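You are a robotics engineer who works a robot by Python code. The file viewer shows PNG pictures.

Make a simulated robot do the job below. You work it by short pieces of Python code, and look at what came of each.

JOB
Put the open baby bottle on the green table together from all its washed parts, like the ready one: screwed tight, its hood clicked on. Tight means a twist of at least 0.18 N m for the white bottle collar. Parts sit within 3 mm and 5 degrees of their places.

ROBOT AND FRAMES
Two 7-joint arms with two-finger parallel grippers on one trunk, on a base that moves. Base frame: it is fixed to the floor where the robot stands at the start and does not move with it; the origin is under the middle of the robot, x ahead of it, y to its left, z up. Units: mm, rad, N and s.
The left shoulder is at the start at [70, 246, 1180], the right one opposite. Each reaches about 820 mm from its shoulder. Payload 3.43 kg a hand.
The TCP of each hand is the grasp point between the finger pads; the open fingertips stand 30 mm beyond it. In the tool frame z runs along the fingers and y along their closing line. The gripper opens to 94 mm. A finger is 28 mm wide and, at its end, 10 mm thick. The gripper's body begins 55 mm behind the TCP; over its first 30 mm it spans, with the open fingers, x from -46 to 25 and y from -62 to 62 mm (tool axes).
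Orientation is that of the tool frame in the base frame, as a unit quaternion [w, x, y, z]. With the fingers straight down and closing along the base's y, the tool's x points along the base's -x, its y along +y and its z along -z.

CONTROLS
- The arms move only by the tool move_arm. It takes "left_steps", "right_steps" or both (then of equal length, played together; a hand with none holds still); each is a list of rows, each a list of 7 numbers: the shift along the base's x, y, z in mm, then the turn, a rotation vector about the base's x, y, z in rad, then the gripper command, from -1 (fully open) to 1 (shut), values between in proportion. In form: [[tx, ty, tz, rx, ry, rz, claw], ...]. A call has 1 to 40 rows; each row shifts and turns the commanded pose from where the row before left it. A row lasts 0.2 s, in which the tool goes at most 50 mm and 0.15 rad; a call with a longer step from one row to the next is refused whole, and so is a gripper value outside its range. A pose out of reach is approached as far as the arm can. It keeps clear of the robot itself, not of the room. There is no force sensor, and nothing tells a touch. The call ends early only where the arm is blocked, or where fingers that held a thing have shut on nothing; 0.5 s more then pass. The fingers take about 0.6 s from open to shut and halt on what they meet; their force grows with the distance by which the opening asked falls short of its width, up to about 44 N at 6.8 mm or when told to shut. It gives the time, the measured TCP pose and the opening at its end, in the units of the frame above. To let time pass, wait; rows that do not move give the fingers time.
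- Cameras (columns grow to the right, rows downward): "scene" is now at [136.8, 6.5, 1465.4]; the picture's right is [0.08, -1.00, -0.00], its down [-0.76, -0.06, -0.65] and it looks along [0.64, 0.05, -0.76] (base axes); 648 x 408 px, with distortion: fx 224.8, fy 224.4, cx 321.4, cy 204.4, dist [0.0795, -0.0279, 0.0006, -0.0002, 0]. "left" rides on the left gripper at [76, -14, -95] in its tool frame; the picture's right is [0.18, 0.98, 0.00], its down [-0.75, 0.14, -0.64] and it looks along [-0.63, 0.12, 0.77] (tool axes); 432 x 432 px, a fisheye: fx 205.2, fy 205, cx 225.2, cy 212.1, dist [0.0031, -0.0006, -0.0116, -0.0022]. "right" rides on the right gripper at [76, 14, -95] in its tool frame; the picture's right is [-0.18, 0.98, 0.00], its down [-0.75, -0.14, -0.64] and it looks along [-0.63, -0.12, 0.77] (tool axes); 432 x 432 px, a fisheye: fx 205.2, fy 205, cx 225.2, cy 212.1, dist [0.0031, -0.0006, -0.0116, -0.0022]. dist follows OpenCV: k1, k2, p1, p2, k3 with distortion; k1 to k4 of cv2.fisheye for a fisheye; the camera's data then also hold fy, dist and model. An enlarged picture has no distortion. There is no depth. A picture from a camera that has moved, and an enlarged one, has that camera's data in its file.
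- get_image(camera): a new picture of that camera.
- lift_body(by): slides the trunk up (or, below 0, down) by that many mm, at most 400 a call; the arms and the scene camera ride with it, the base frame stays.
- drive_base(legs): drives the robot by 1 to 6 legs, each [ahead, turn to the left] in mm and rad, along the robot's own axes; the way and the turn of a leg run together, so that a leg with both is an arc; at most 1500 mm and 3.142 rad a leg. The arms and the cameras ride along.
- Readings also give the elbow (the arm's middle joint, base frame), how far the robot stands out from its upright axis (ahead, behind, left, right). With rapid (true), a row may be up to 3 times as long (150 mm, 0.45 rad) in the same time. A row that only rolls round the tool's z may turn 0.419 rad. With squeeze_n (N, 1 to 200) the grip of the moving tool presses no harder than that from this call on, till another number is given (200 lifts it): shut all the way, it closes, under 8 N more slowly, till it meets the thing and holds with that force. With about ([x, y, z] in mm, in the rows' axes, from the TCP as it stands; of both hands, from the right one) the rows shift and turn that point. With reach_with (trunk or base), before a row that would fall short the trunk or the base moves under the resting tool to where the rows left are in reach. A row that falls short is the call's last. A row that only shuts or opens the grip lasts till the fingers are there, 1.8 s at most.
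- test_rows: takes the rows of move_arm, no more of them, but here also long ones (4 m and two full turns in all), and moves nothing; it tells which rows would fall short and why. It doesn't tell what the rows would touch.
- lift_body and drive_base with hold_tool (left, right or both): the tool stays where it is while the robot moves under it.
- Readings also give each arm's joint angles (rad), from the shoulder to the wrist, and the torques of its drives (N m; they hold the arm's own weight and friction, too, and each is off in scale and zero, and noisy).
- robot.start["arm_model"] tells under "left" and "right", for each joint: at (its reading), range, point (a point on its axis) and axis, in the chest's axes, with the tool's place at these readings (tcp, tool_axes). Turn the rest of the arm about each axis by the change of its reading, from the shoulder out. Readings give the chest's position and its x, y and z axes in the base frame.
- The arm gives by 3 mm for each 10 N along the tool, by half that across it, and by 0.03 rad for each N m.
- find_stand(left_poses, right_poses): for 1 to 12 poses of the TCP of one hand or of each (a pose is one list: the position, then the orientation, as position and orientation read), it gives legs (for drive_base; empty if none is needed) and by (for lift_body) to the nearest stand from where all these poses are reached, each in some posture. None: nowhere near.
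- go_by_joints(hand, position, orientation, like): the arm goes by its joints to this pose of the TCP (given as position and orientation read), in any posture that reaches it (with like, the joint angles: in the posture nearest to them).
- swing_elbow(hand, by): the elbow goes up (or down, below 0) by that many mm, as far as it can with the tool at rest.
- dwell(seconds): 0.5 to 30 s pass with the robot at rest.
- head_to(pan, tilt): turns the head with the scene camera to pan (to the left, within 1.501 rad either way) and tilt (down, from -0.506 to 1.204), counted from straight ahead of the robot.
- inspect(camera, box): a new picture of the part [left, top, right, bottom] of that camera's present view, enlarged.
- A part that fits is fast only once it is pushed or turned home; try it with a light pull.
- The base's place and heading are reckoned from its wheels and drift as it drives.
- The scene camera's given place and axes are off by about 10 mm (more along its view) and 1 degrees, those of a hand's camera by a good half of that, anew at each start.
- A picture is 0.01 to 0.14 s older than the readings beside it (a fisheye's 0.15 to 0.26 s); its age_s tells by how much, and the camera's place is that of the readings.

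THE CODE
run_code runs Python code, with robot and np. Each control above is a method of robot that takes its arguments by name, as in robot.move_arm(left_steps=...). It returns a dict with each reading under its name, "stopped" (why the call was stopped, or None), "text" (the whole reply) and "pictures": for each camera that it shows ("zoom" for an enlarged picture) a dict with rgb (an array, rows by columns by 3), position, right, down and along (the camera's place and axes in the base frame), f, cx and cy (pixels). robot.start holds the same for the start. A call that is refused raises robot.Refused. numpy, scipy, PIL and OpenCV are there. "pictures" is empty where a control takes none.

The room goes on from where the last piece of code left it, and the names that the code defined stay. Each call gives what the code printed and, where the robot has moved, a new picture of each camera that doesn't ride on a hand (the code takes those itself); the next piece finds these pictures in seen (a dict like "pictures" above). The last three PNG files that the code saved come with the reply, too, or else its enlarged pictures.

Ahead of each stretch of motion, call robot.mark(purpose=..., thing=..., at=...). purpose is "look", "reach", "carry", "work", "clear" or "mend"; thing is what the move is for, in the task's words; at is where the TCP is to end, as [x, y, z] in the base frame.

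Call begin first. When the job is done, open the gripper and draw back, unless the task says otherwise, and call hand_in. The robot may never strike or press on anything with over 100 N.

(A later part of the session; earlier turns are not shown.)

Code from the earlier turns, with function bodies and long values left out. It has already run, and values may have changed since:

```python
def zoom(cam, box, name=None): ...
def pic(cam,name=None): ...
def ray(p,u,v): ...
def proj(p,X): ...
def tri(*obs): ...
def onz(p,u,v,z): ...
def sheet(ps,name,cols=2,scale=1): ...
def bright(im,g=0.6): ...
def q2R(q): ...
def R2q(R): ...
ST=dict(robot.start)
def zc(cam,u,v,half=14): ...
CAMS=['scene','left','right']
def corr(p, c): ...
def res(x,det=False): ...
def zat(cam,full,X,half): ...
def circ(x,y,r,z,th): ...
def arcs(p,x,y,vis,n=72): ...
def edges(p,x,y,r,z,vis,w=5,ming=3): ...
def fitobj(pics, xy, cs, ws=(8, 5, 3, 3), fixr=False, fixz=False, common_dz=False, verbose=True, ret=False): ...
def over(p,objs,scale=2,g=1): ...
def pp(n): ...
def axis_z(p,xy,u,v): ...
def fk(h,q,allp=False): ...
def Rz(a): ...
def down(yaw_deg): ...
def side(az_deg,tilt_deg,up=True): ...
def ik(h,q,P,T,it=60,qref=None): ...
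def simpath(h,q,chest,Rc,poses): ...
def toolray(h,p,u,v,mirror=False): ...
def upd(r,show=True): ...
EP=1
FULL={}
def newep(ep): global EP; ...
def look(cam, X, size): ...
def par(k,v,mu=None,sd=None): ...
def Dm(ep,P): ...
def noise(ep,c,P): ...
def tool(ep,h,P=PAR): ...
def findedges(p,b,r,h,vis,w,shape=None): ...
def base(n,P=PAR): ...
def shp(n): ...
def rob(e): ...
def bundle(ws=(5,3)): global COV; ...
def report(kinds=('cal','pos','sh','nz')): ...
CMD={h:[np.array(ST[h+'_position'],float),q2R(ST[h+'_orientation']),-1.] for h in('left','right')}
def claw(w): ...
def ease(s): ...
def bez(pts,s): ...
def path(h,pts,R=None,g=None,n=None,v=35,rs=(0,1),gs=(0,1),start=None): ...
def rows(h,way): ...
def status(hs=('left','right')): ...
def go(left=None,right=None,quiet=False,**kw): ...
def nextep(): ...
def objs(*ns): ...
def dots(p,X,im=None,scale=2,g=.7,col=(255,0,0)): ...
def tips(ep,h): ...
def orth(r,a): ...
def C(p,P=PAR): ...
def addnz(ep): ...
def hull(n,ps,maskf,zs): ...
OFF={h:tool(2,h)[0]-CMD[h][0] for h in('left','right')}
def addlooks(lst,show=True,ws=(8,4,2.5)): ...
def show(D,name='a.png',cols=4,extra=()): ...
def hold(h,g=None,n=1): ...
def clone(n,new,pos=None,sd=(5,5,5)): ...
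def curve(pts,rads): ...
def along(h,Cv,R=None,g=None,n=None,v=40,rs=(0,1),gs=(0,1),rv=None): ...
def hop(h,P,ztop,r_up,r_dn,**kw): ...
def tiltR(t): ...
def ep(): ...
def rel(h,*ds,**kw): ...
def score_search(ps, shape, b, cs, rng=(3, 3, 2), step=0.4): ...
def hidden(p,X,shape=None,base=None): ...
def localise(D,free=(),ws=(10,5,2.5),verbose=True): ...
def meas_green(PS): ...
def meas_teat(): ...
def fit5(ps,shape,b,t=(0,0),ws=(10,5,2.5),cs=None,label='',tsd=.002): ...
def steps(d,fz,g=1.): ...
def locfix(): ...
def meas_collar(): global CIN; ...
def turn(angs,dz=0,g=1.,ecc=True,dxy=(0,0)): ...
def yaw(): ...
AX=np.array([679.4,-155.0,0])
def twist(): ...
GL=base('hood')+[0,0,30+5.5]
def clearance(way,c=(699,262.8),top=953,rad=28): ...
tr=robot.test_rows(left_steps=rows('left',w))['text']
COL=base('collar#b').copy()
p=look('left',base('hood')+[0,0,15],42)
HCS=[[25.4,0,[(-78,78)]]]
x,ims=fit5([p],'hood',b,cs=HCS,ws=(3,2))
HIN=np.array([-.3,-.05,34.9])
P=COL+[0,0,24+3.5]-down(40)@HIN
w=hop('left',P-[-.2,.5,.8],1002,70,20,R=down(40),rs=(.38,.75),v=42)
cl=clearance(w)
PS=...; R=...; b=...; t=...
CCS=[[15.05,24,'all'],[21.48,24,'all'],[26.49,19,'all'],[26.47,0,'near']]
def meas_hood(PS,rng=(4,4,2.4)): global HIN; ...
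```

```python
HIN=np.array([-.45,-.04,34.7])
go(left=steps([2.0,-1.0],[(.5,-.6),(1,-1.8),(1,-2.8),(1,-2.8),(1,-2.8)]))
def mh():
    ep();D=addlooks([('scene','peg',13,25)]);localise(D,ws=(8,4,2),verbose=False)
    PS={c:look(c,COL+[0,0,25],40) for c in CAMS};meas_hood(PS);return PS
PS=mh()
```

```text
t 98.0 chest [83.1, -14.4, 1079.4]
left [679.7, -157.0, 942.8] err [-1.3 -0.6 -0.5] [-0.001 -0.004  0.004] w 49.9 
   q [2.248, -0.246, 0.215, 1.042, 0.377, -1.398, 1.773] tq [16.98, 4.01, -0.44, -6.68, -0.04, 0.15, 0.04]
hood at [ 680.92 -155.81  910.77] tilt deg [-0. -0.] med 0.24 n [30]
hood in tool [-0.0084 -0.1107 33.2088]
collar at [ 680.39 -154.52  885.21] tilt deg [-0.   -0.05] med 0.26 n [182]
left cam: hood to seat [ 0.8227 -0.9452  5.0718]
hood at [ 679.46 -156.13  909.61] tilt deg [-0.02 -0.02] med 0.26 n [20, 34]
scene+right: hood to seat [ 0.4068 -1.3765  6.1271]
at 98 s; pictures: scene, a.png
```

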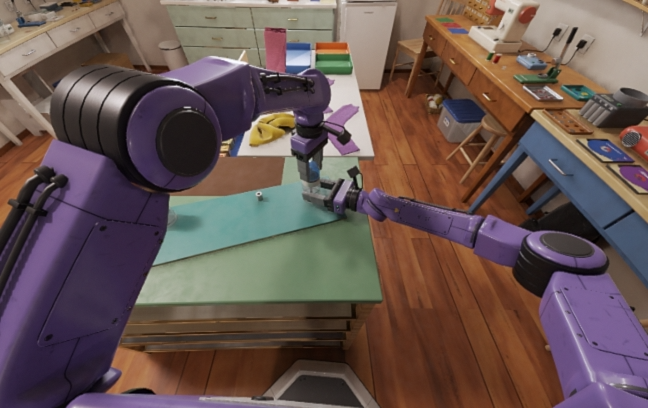

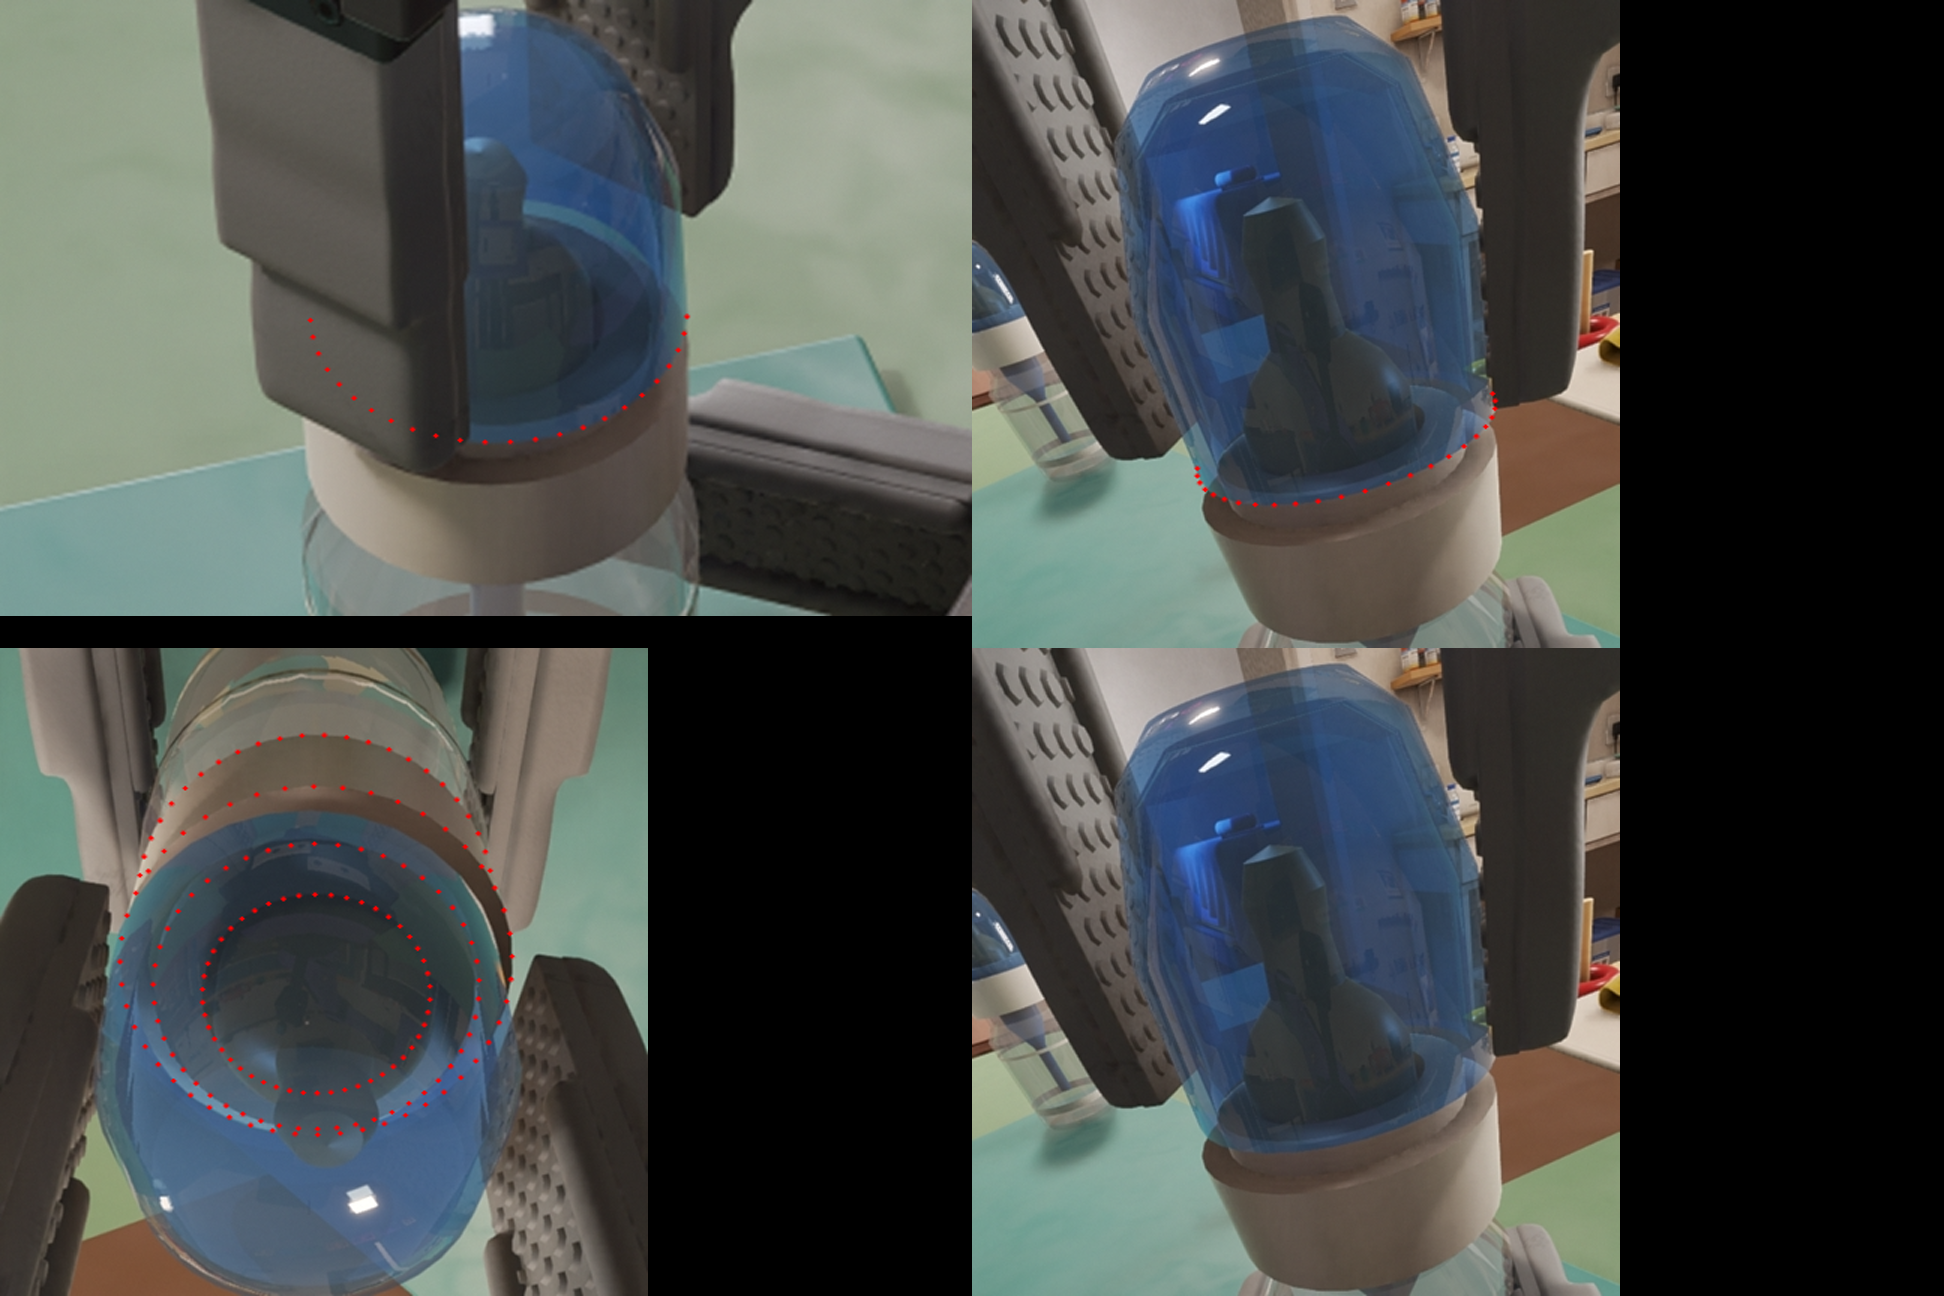

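```python
HIN=np.array([-.15,-.08,33.8])
go(left=steps([-.3,.85],[(.8,-.3),(1,-1.3),(1,-2.8),(1,-3.6),(1,-3.6)]))
PS=mh()
```

```text
t 99.1 chest [82.7, -14.4, 1079.5]
left [680.2, -153.9, 941.3] err [-0.5  1.7  1.6] [-0.002 -0.001  0.004] w 49.9 
   q [2.246, -0.243, 0.215, 1.044, 0.375, -1.395, 1.768] tq [14.86, 4.62, -1.24, -5.53, -0.33, -0.16, 0.06]
hood at [ 680.55 -155.01  907.04] tilt deg [-0. -0.] med 0.24 n [31]
hood in tool [-0.051  -0.1521 33.3431]
collar at [ 679.4  -155.06  882.45] tilt deg [-0.07 -0.07] med 0.25 n [182]
left cam: hood to seat [1.1827 0.1747 5.1312]
hood at [ 680.32 -154.67  908.49] tilt deg [-0.02  0.  ] med 0.22 n [19, 27]
scene+right: hood to seat [1.2621 0.0871 5.0125]
at 99 s; pictures: scene, a.png
```

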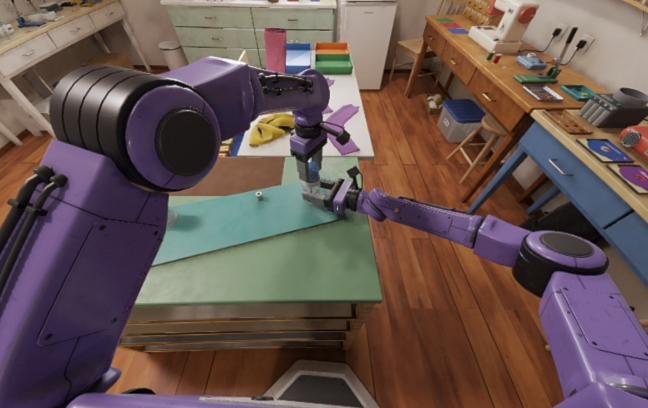

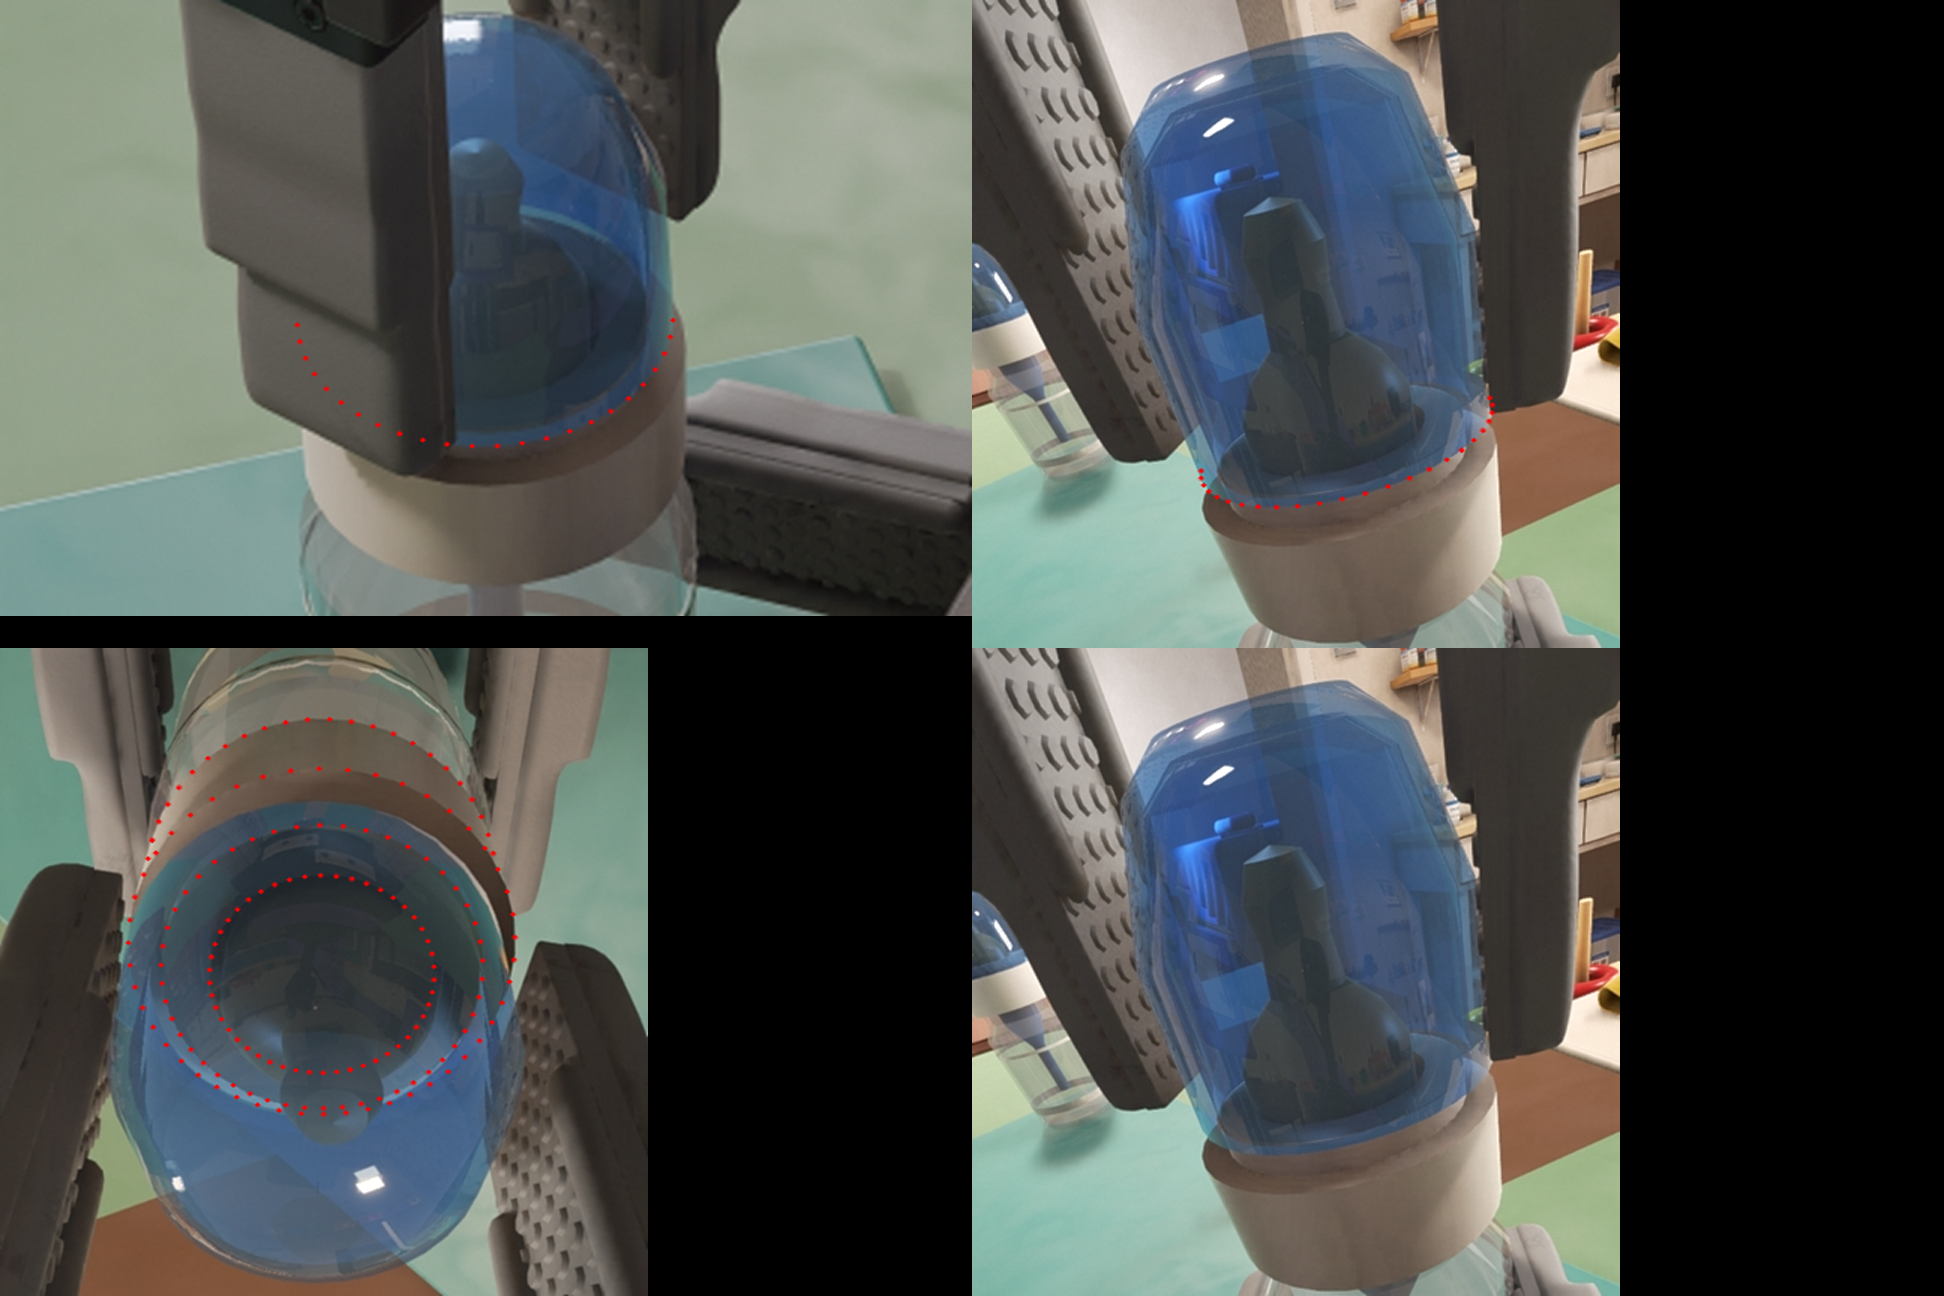

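```python
go(left=steps([-1.3,-.1],[(.6,.8),(1,.8),(1,0),(1,-.6),(1,-.6)]))
PS=mh()
```

```text
t 100.2 chest [82.6, -14.4, 1079.5]
left [680.4, -154.9, 941.3] err [1.  0.8 2.2] [-0.004 -0.001  0.004] w 49.9 
   q [2.251, -0.241, 0.215, 1.052, 0.375, -1.388, 1.765] tq [13.37, 4.34, -1.33, -4.97, -0.36, -0.4, 0.07]
hood at [ 679.24 -155.14  906.47] tilt deg [-0. -0.] med 0.04 n [31]
hood in tool [-0.04   -0.1102 33.3154]
collar at [ 678.34 -155.71  882.08] tilt deg [-0.03 -0.12] med 0.27 n [178]
left cam: hood to seat [0.967  0.6588 4.9058]
hood at [ 679.9  -154.22  908.48] tilt deg [-0.02  0.01] med 0.45 n [19, 29]
scene+right: hood to seat [0.842  0.5396 4.9979]
at 100 s; pictures: scene, a.png
```

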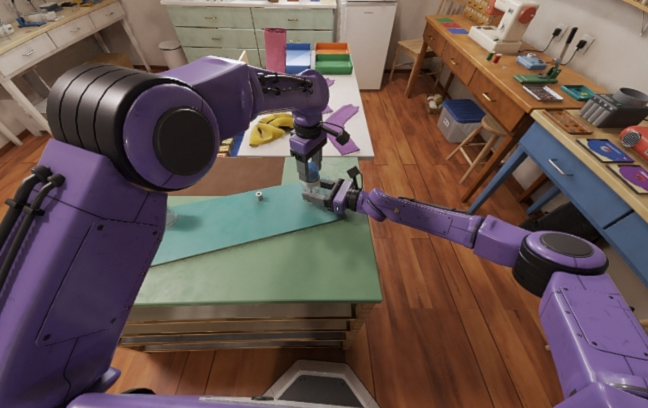

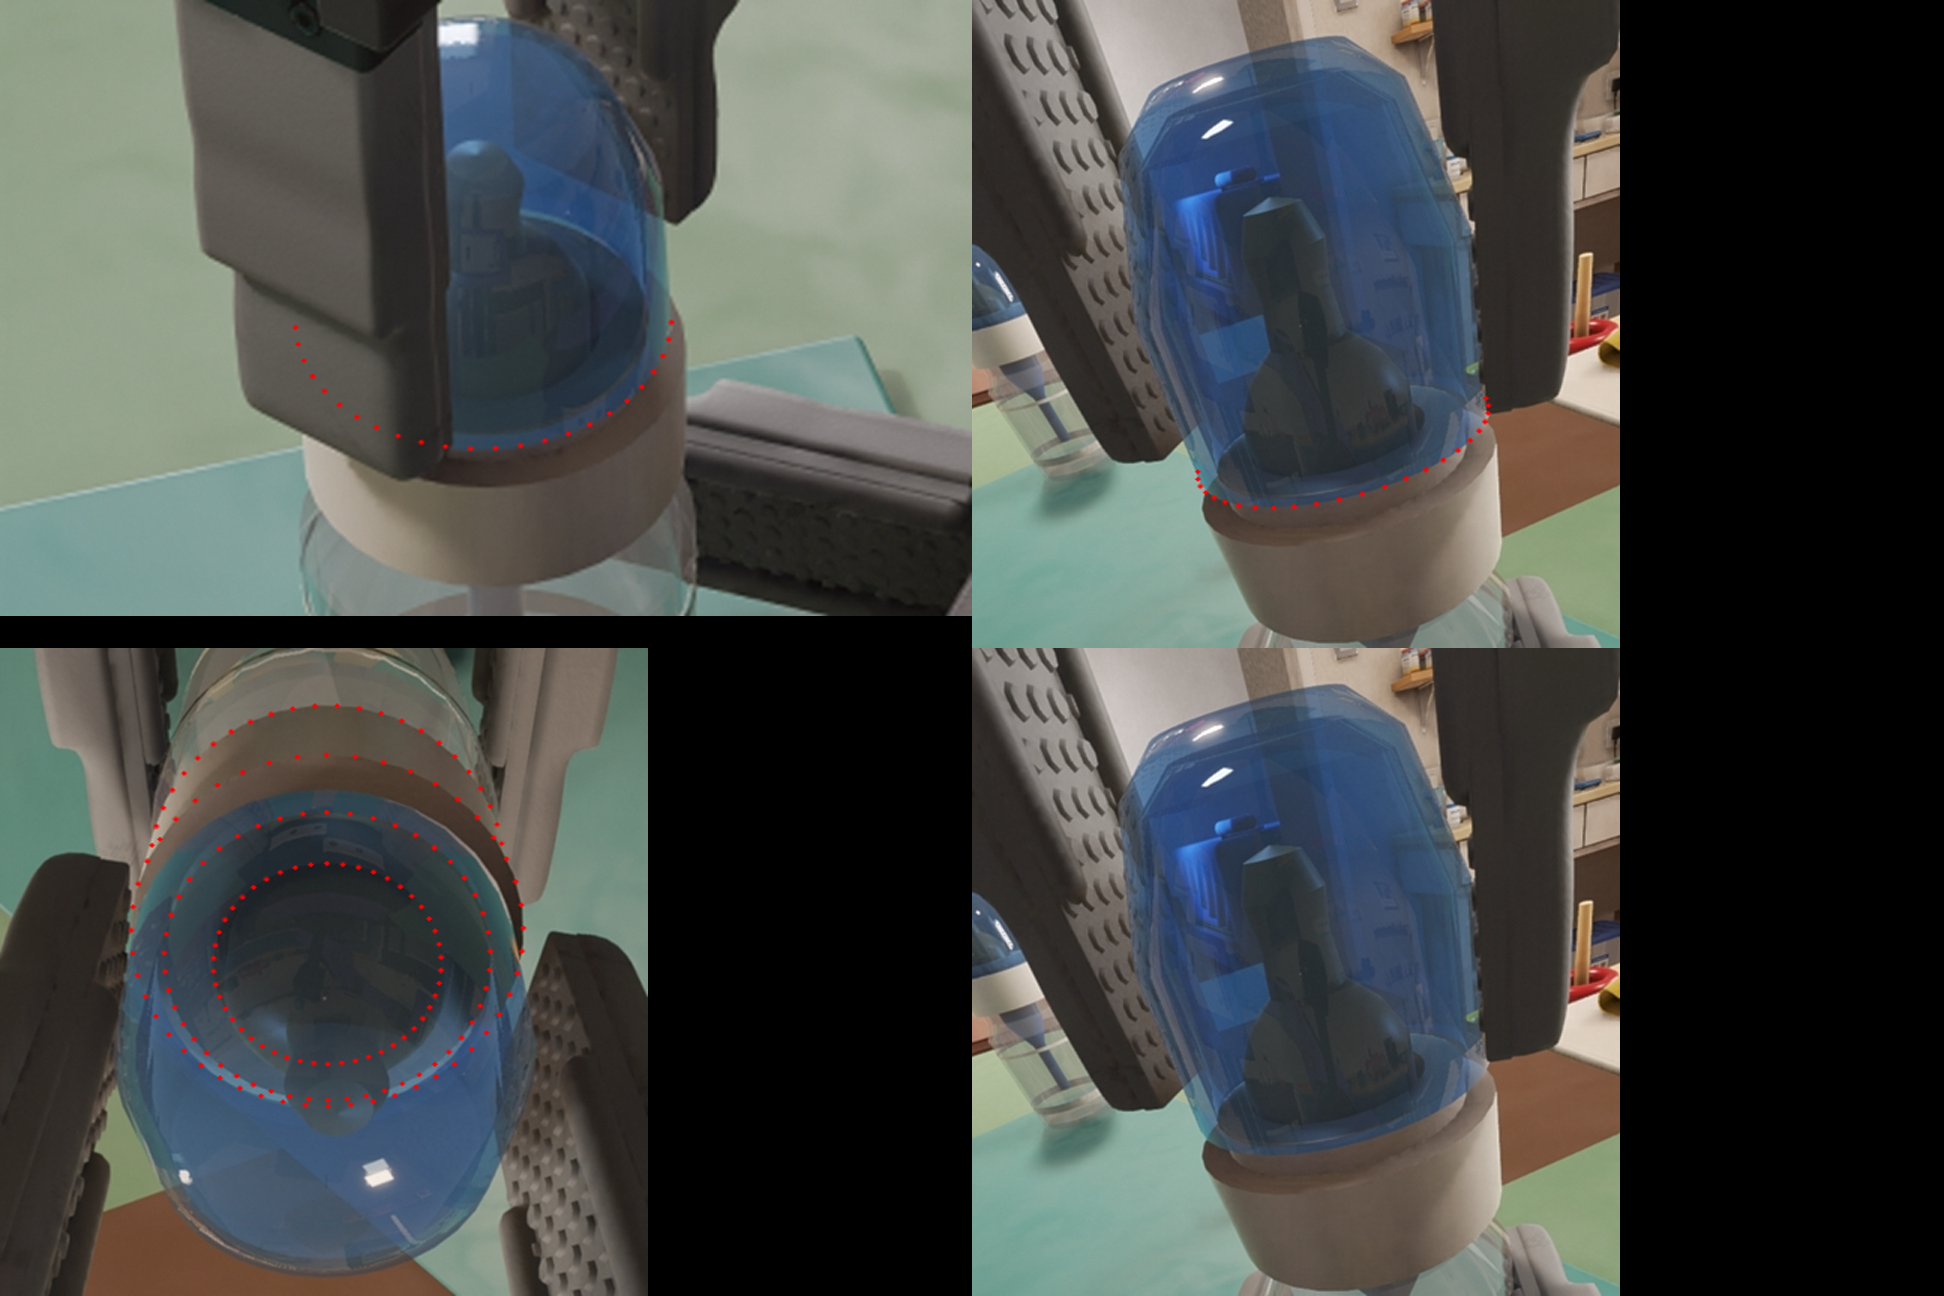

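```python
HIN=np.array([-.05,-.12,33.4])
go(left=steps([-.7,-.75],[(.2,1.8),(.8,1.8),(1,1.6),(1,.6),(1,.3),(1,.3)]))
PS=mh()
```

```text
t 101.5 chest [82.7, -14.2, 1079.5]
left [680.0, -155.4, 941.4] err [1.3 1.  2. ] [-0.001 -0.003  0.004] w 49.9 
   q [2.251, -0.244, 0.215, 1.051, 0.375, -1.389, 1.768] tq [13.23, 3.07, 0.01, -4.65, 0.24, -0.03, 0.12]
hood at [ 678.64 -155.72  906.35] tilt deg [-0.01 -0.  ] med 0.14 n [31]
hood in tool [-0.1413 -0.0825 33.7343]
collar at [ 677.72 -156.42  882.36] tilt deg [ 0.02 -0.13] med 0.26 n [176]
left cam: hood to seat [0.8792 0.6084 5.3169]
hood at [ 679.35 -154.44  908.69] tilt deg [-0.03  0.02] med 0.43 n [19, 25]
scene+right: hood to seat [0.2905 0.3194 5.2068]
at 102 s; pictures: scene, a.png
```

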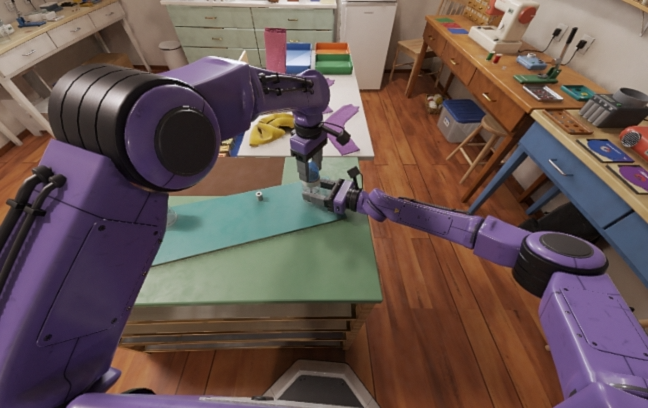

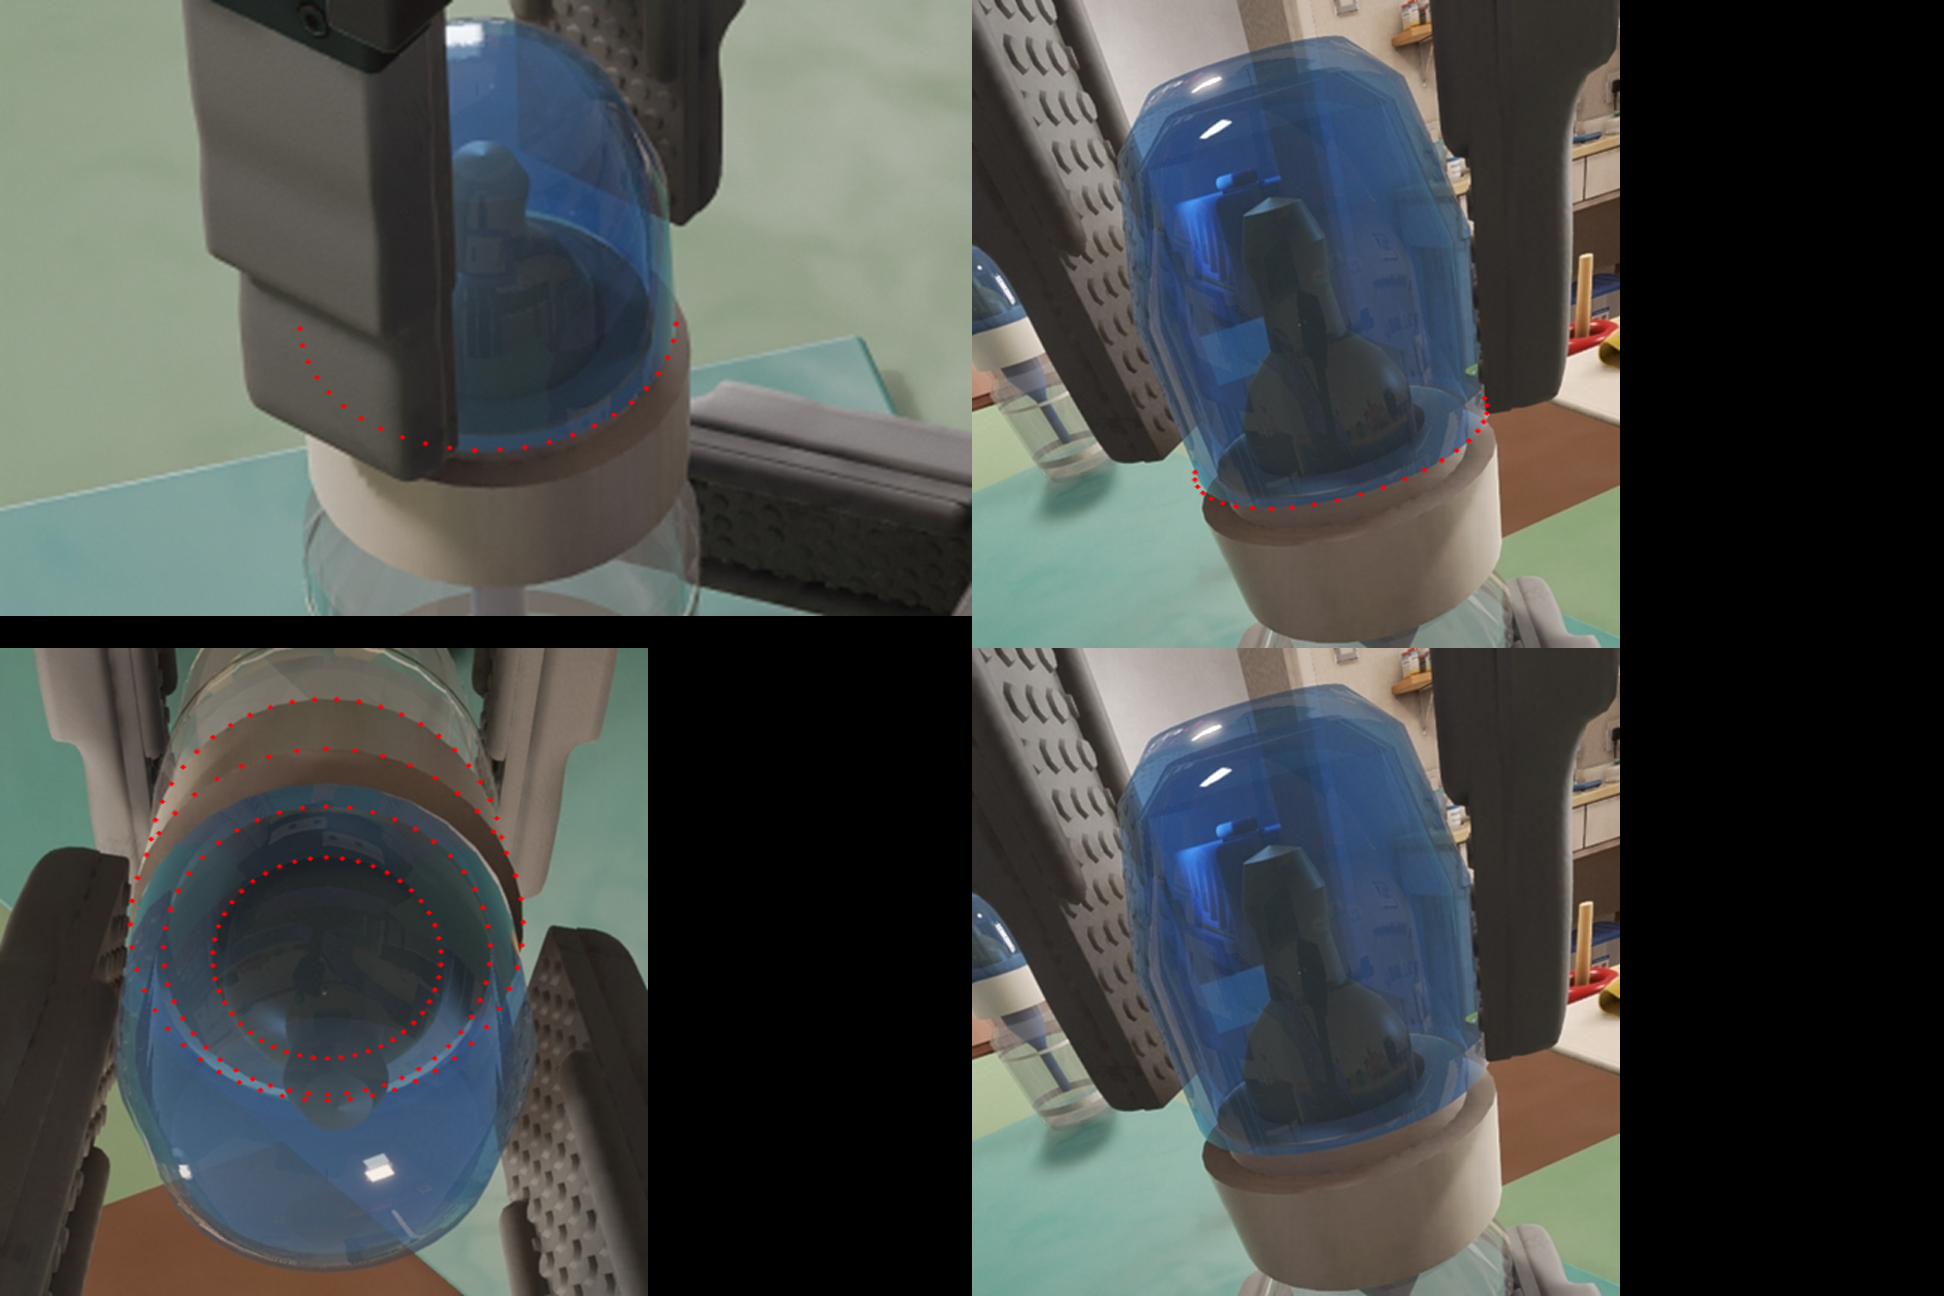

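```python
robot.mark(purpose='mend',thing='hood',at=(CMD['left'][0]+[0,0,3]).tolist())
go(left=steps([0,0],[(0,1.5),(0,2.6),(0,2.8),(0,2.8)]))
PS=mh()
```

```text
t 102.7 chest [83.2, -14.3, 1079.4]
left [679.1, -156.6, 941.1] err [ 0.4 -0.2 -1.1] [ 0.001 -0.002  0.004] w 49.9 
   q [2.251, -0.248, 0.215, 1.051, 0.375, -1.389, 1.772] tq [16.69, 3.76, 0.38, -7.23, 0.11, 0.09, 0.15]
hood at [ 678.35 -156.02  910.62] tilt deg [0.01 0.  ] med 0.2 n [29]
hood in tool [ 0.2973 -0.1899 32.2627]
collar at [ 679.18 -155.36  886.89] tilt deg [-0.01 -0.07] med 0.25 n [175]
left cam: hood to seat [-0.6092 -0.3813  3.5919]
hood at [ 678.4  -155.37  906.91] tilt deg [-0.   -0.01] med 0.06 n [7, 30]
scene+right: hood to seat [-0.6546 -0.6195  3.4273]
at 103 s; pictures: scene, a.png
```

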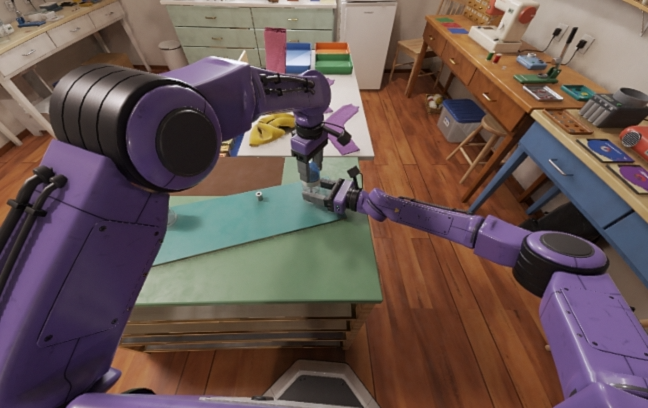

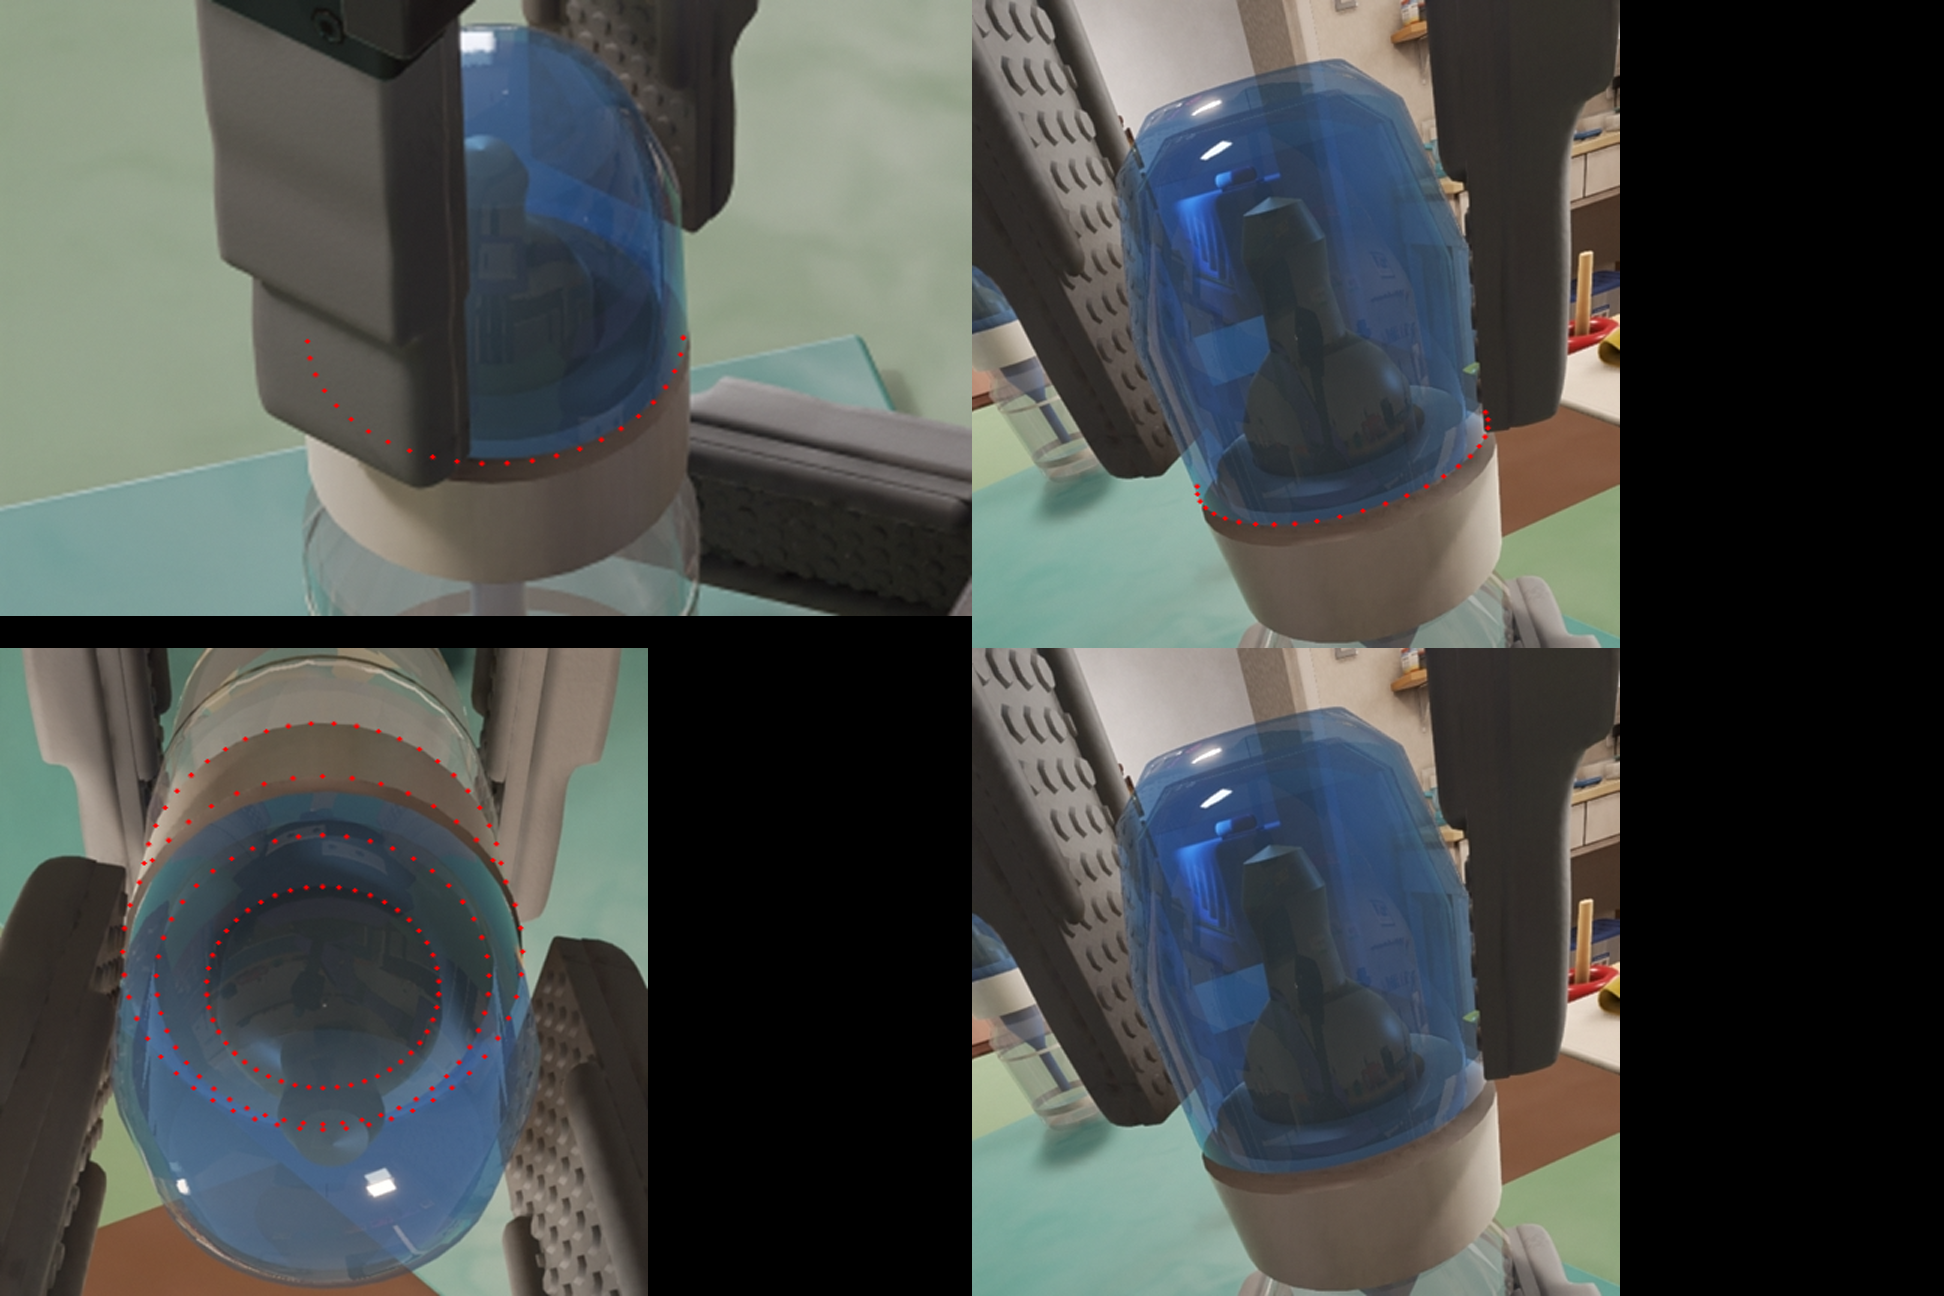

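```python
robot.mark(purpose='work',thing='hood',at=(COL+[0,0,19+33.4]).tolist())
go(left=steps([.4,.35],[(.6,-1.5),(1,-4),(1,-7),(1,-9.5),(1,-10.5),(1,-10.5)]))
PS=mh()
```

```text
t 103.9 chest [83.1, -14.7, 1079.5]
left [679.6, -156.2, 936.6] err [ 0.5 -0.1  4.9] [-0.001 -0.004  0.004] w 49.9 
   q [2.234, -0.209, 0.276, 1.052, 0.286, -1.381, 1.806] tq [10.84, 2.76, 0.45, -3.1, 0.19, 0.44, 0.02]
hood at [ 679.89 -156.3   903.3 ] tilt deg [-0.   -0.01] med 0.24 n [31]
hood in tool [-0.0525 -0.1585 33.2975]
collar at [ 680.17 -156.14  883.52] tilt deg [-0.08 -0.03] med 0.25 n [177]
left cam: hood to seat [-0.3027 -0.1328  0.6803]
hood at [ 678.85 -154.96  904.09] tilt deg [0.   0.01] med 0.26 n [19, 34]
scene+right: hood to seat [-0.204  -0.2092  0.6128]
at 104 s; pictures: scene, a.png
```

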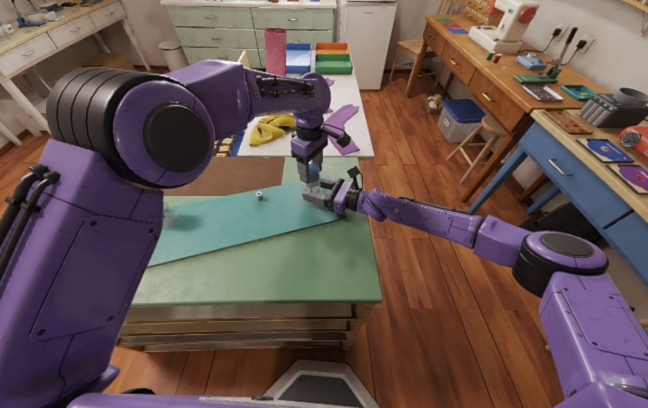

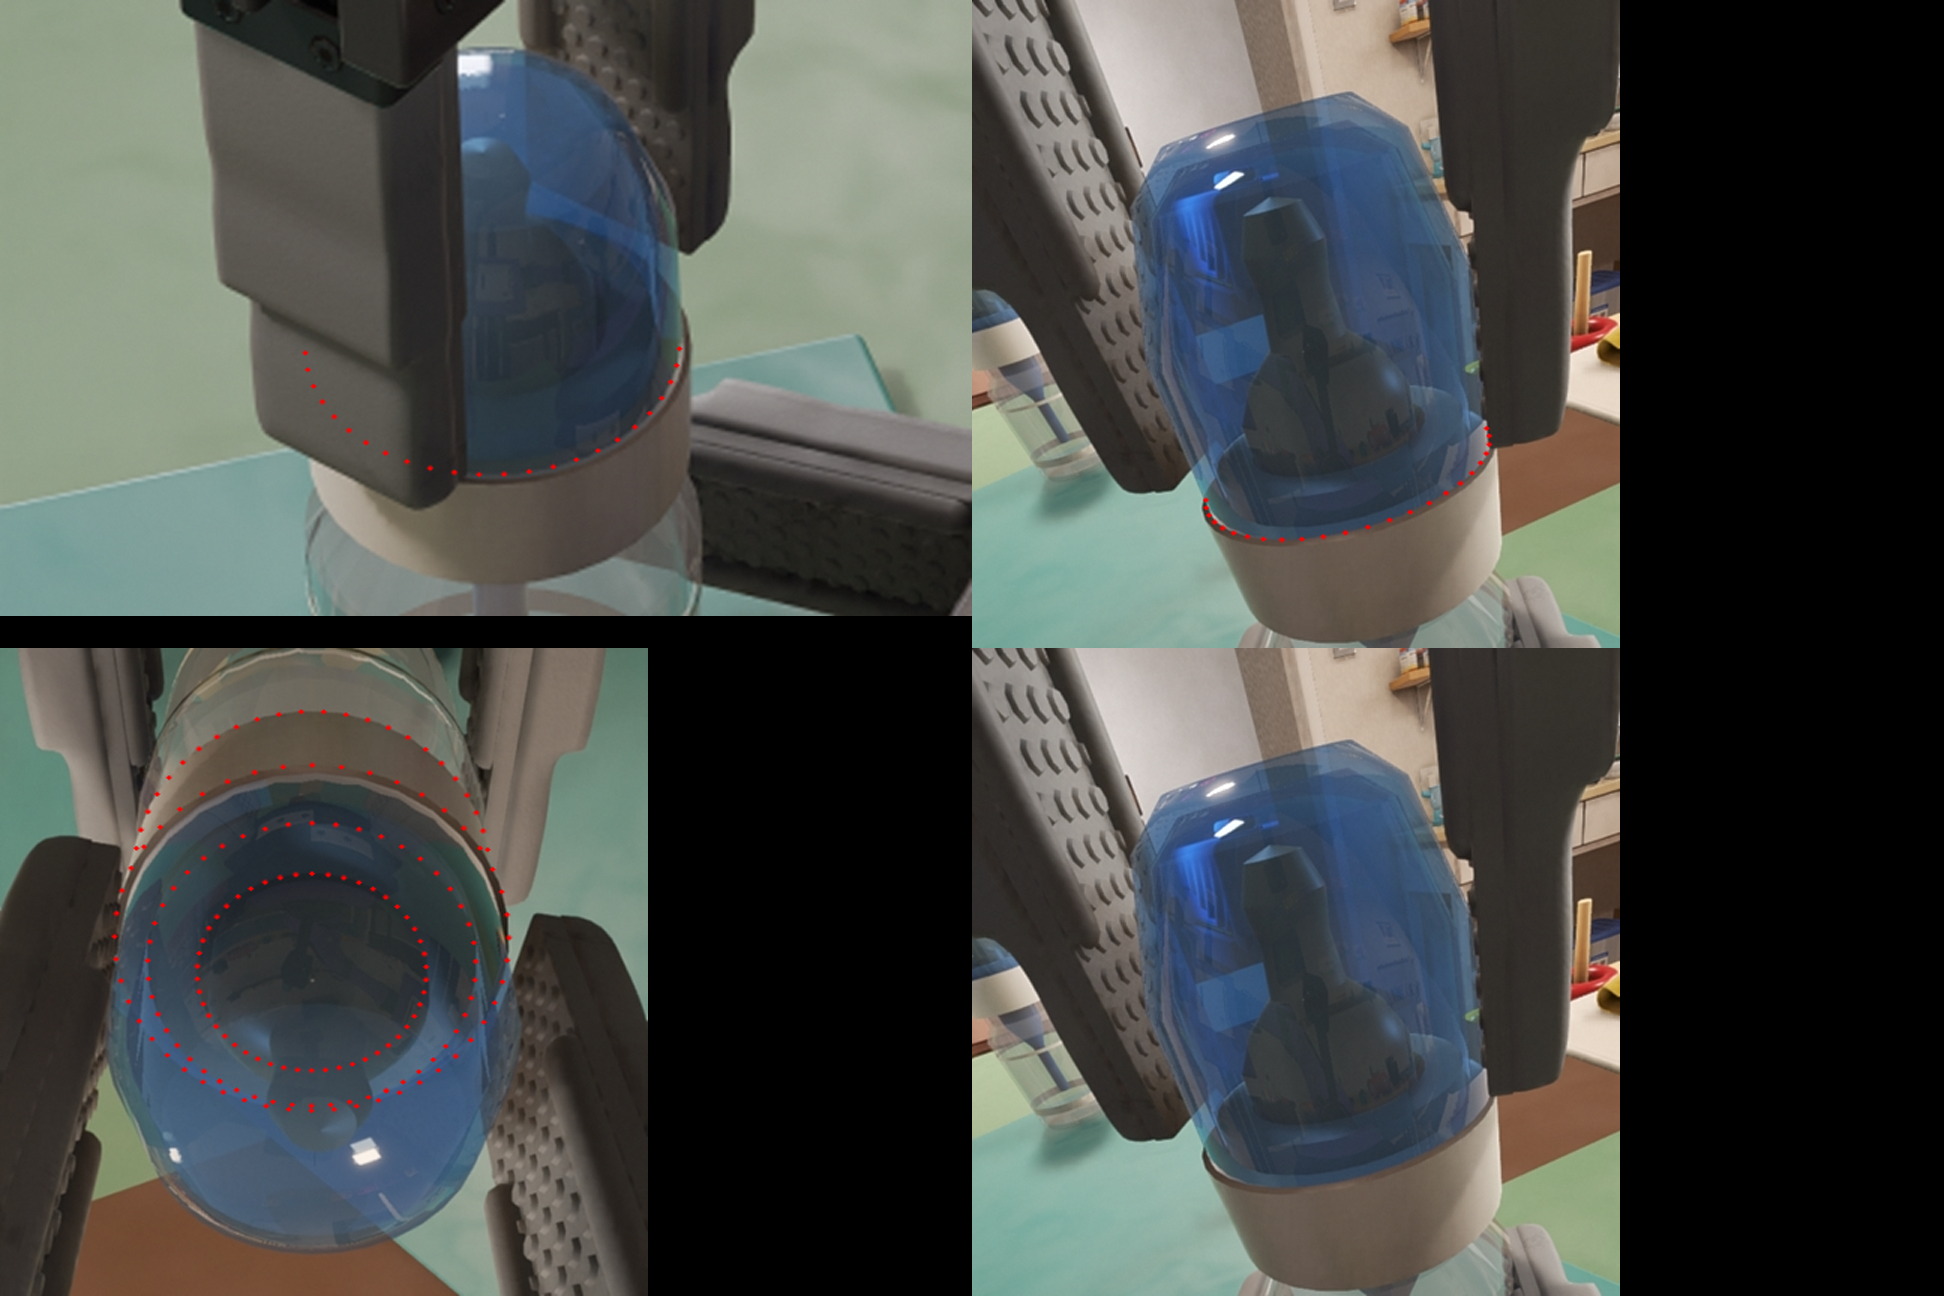

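```python
PA=PS
go(left=steps([0,0],[(0,-2),(0,-4),(0,-4.5),(0,-4.5)]))
PS=mh()
```

```text
t 104.8 chest [81.4, -13.1, 1078.2]
left [679.6, -155.9, 936.4] err [0.5 0.2 9.2] [-0.002 -0.007  0.002] w 49.9 
   q [2.234, -0.206, 0.274, 1.056, 0.286, -1.372, 1.801] tq [7.64, 2.63, -1.29, -1.4, -0.23, 0.33, 0.04]
hood at [ 679.92 -155.94  903.19] tilt deg [-0.01 -0.01] med 0.24 n [32]
hood in tool [-0.0724 -0.0431 33.2114]
collar at [ 680.19 -155.82  883.58] tilt deg [-0.03 -0.04] med 0.25 n [177]
left cam: hood to seat [-0.2393 -0.1959  0.4209]
hood at [ 678.74 -154.71  904.01] tilt deg [0.03 0.03] med 0.34 n [17, 31]
scene+right: hood to seat [-0.3128  0.0422  0.5273]
at 105 s; pictures: scene, a.png
```

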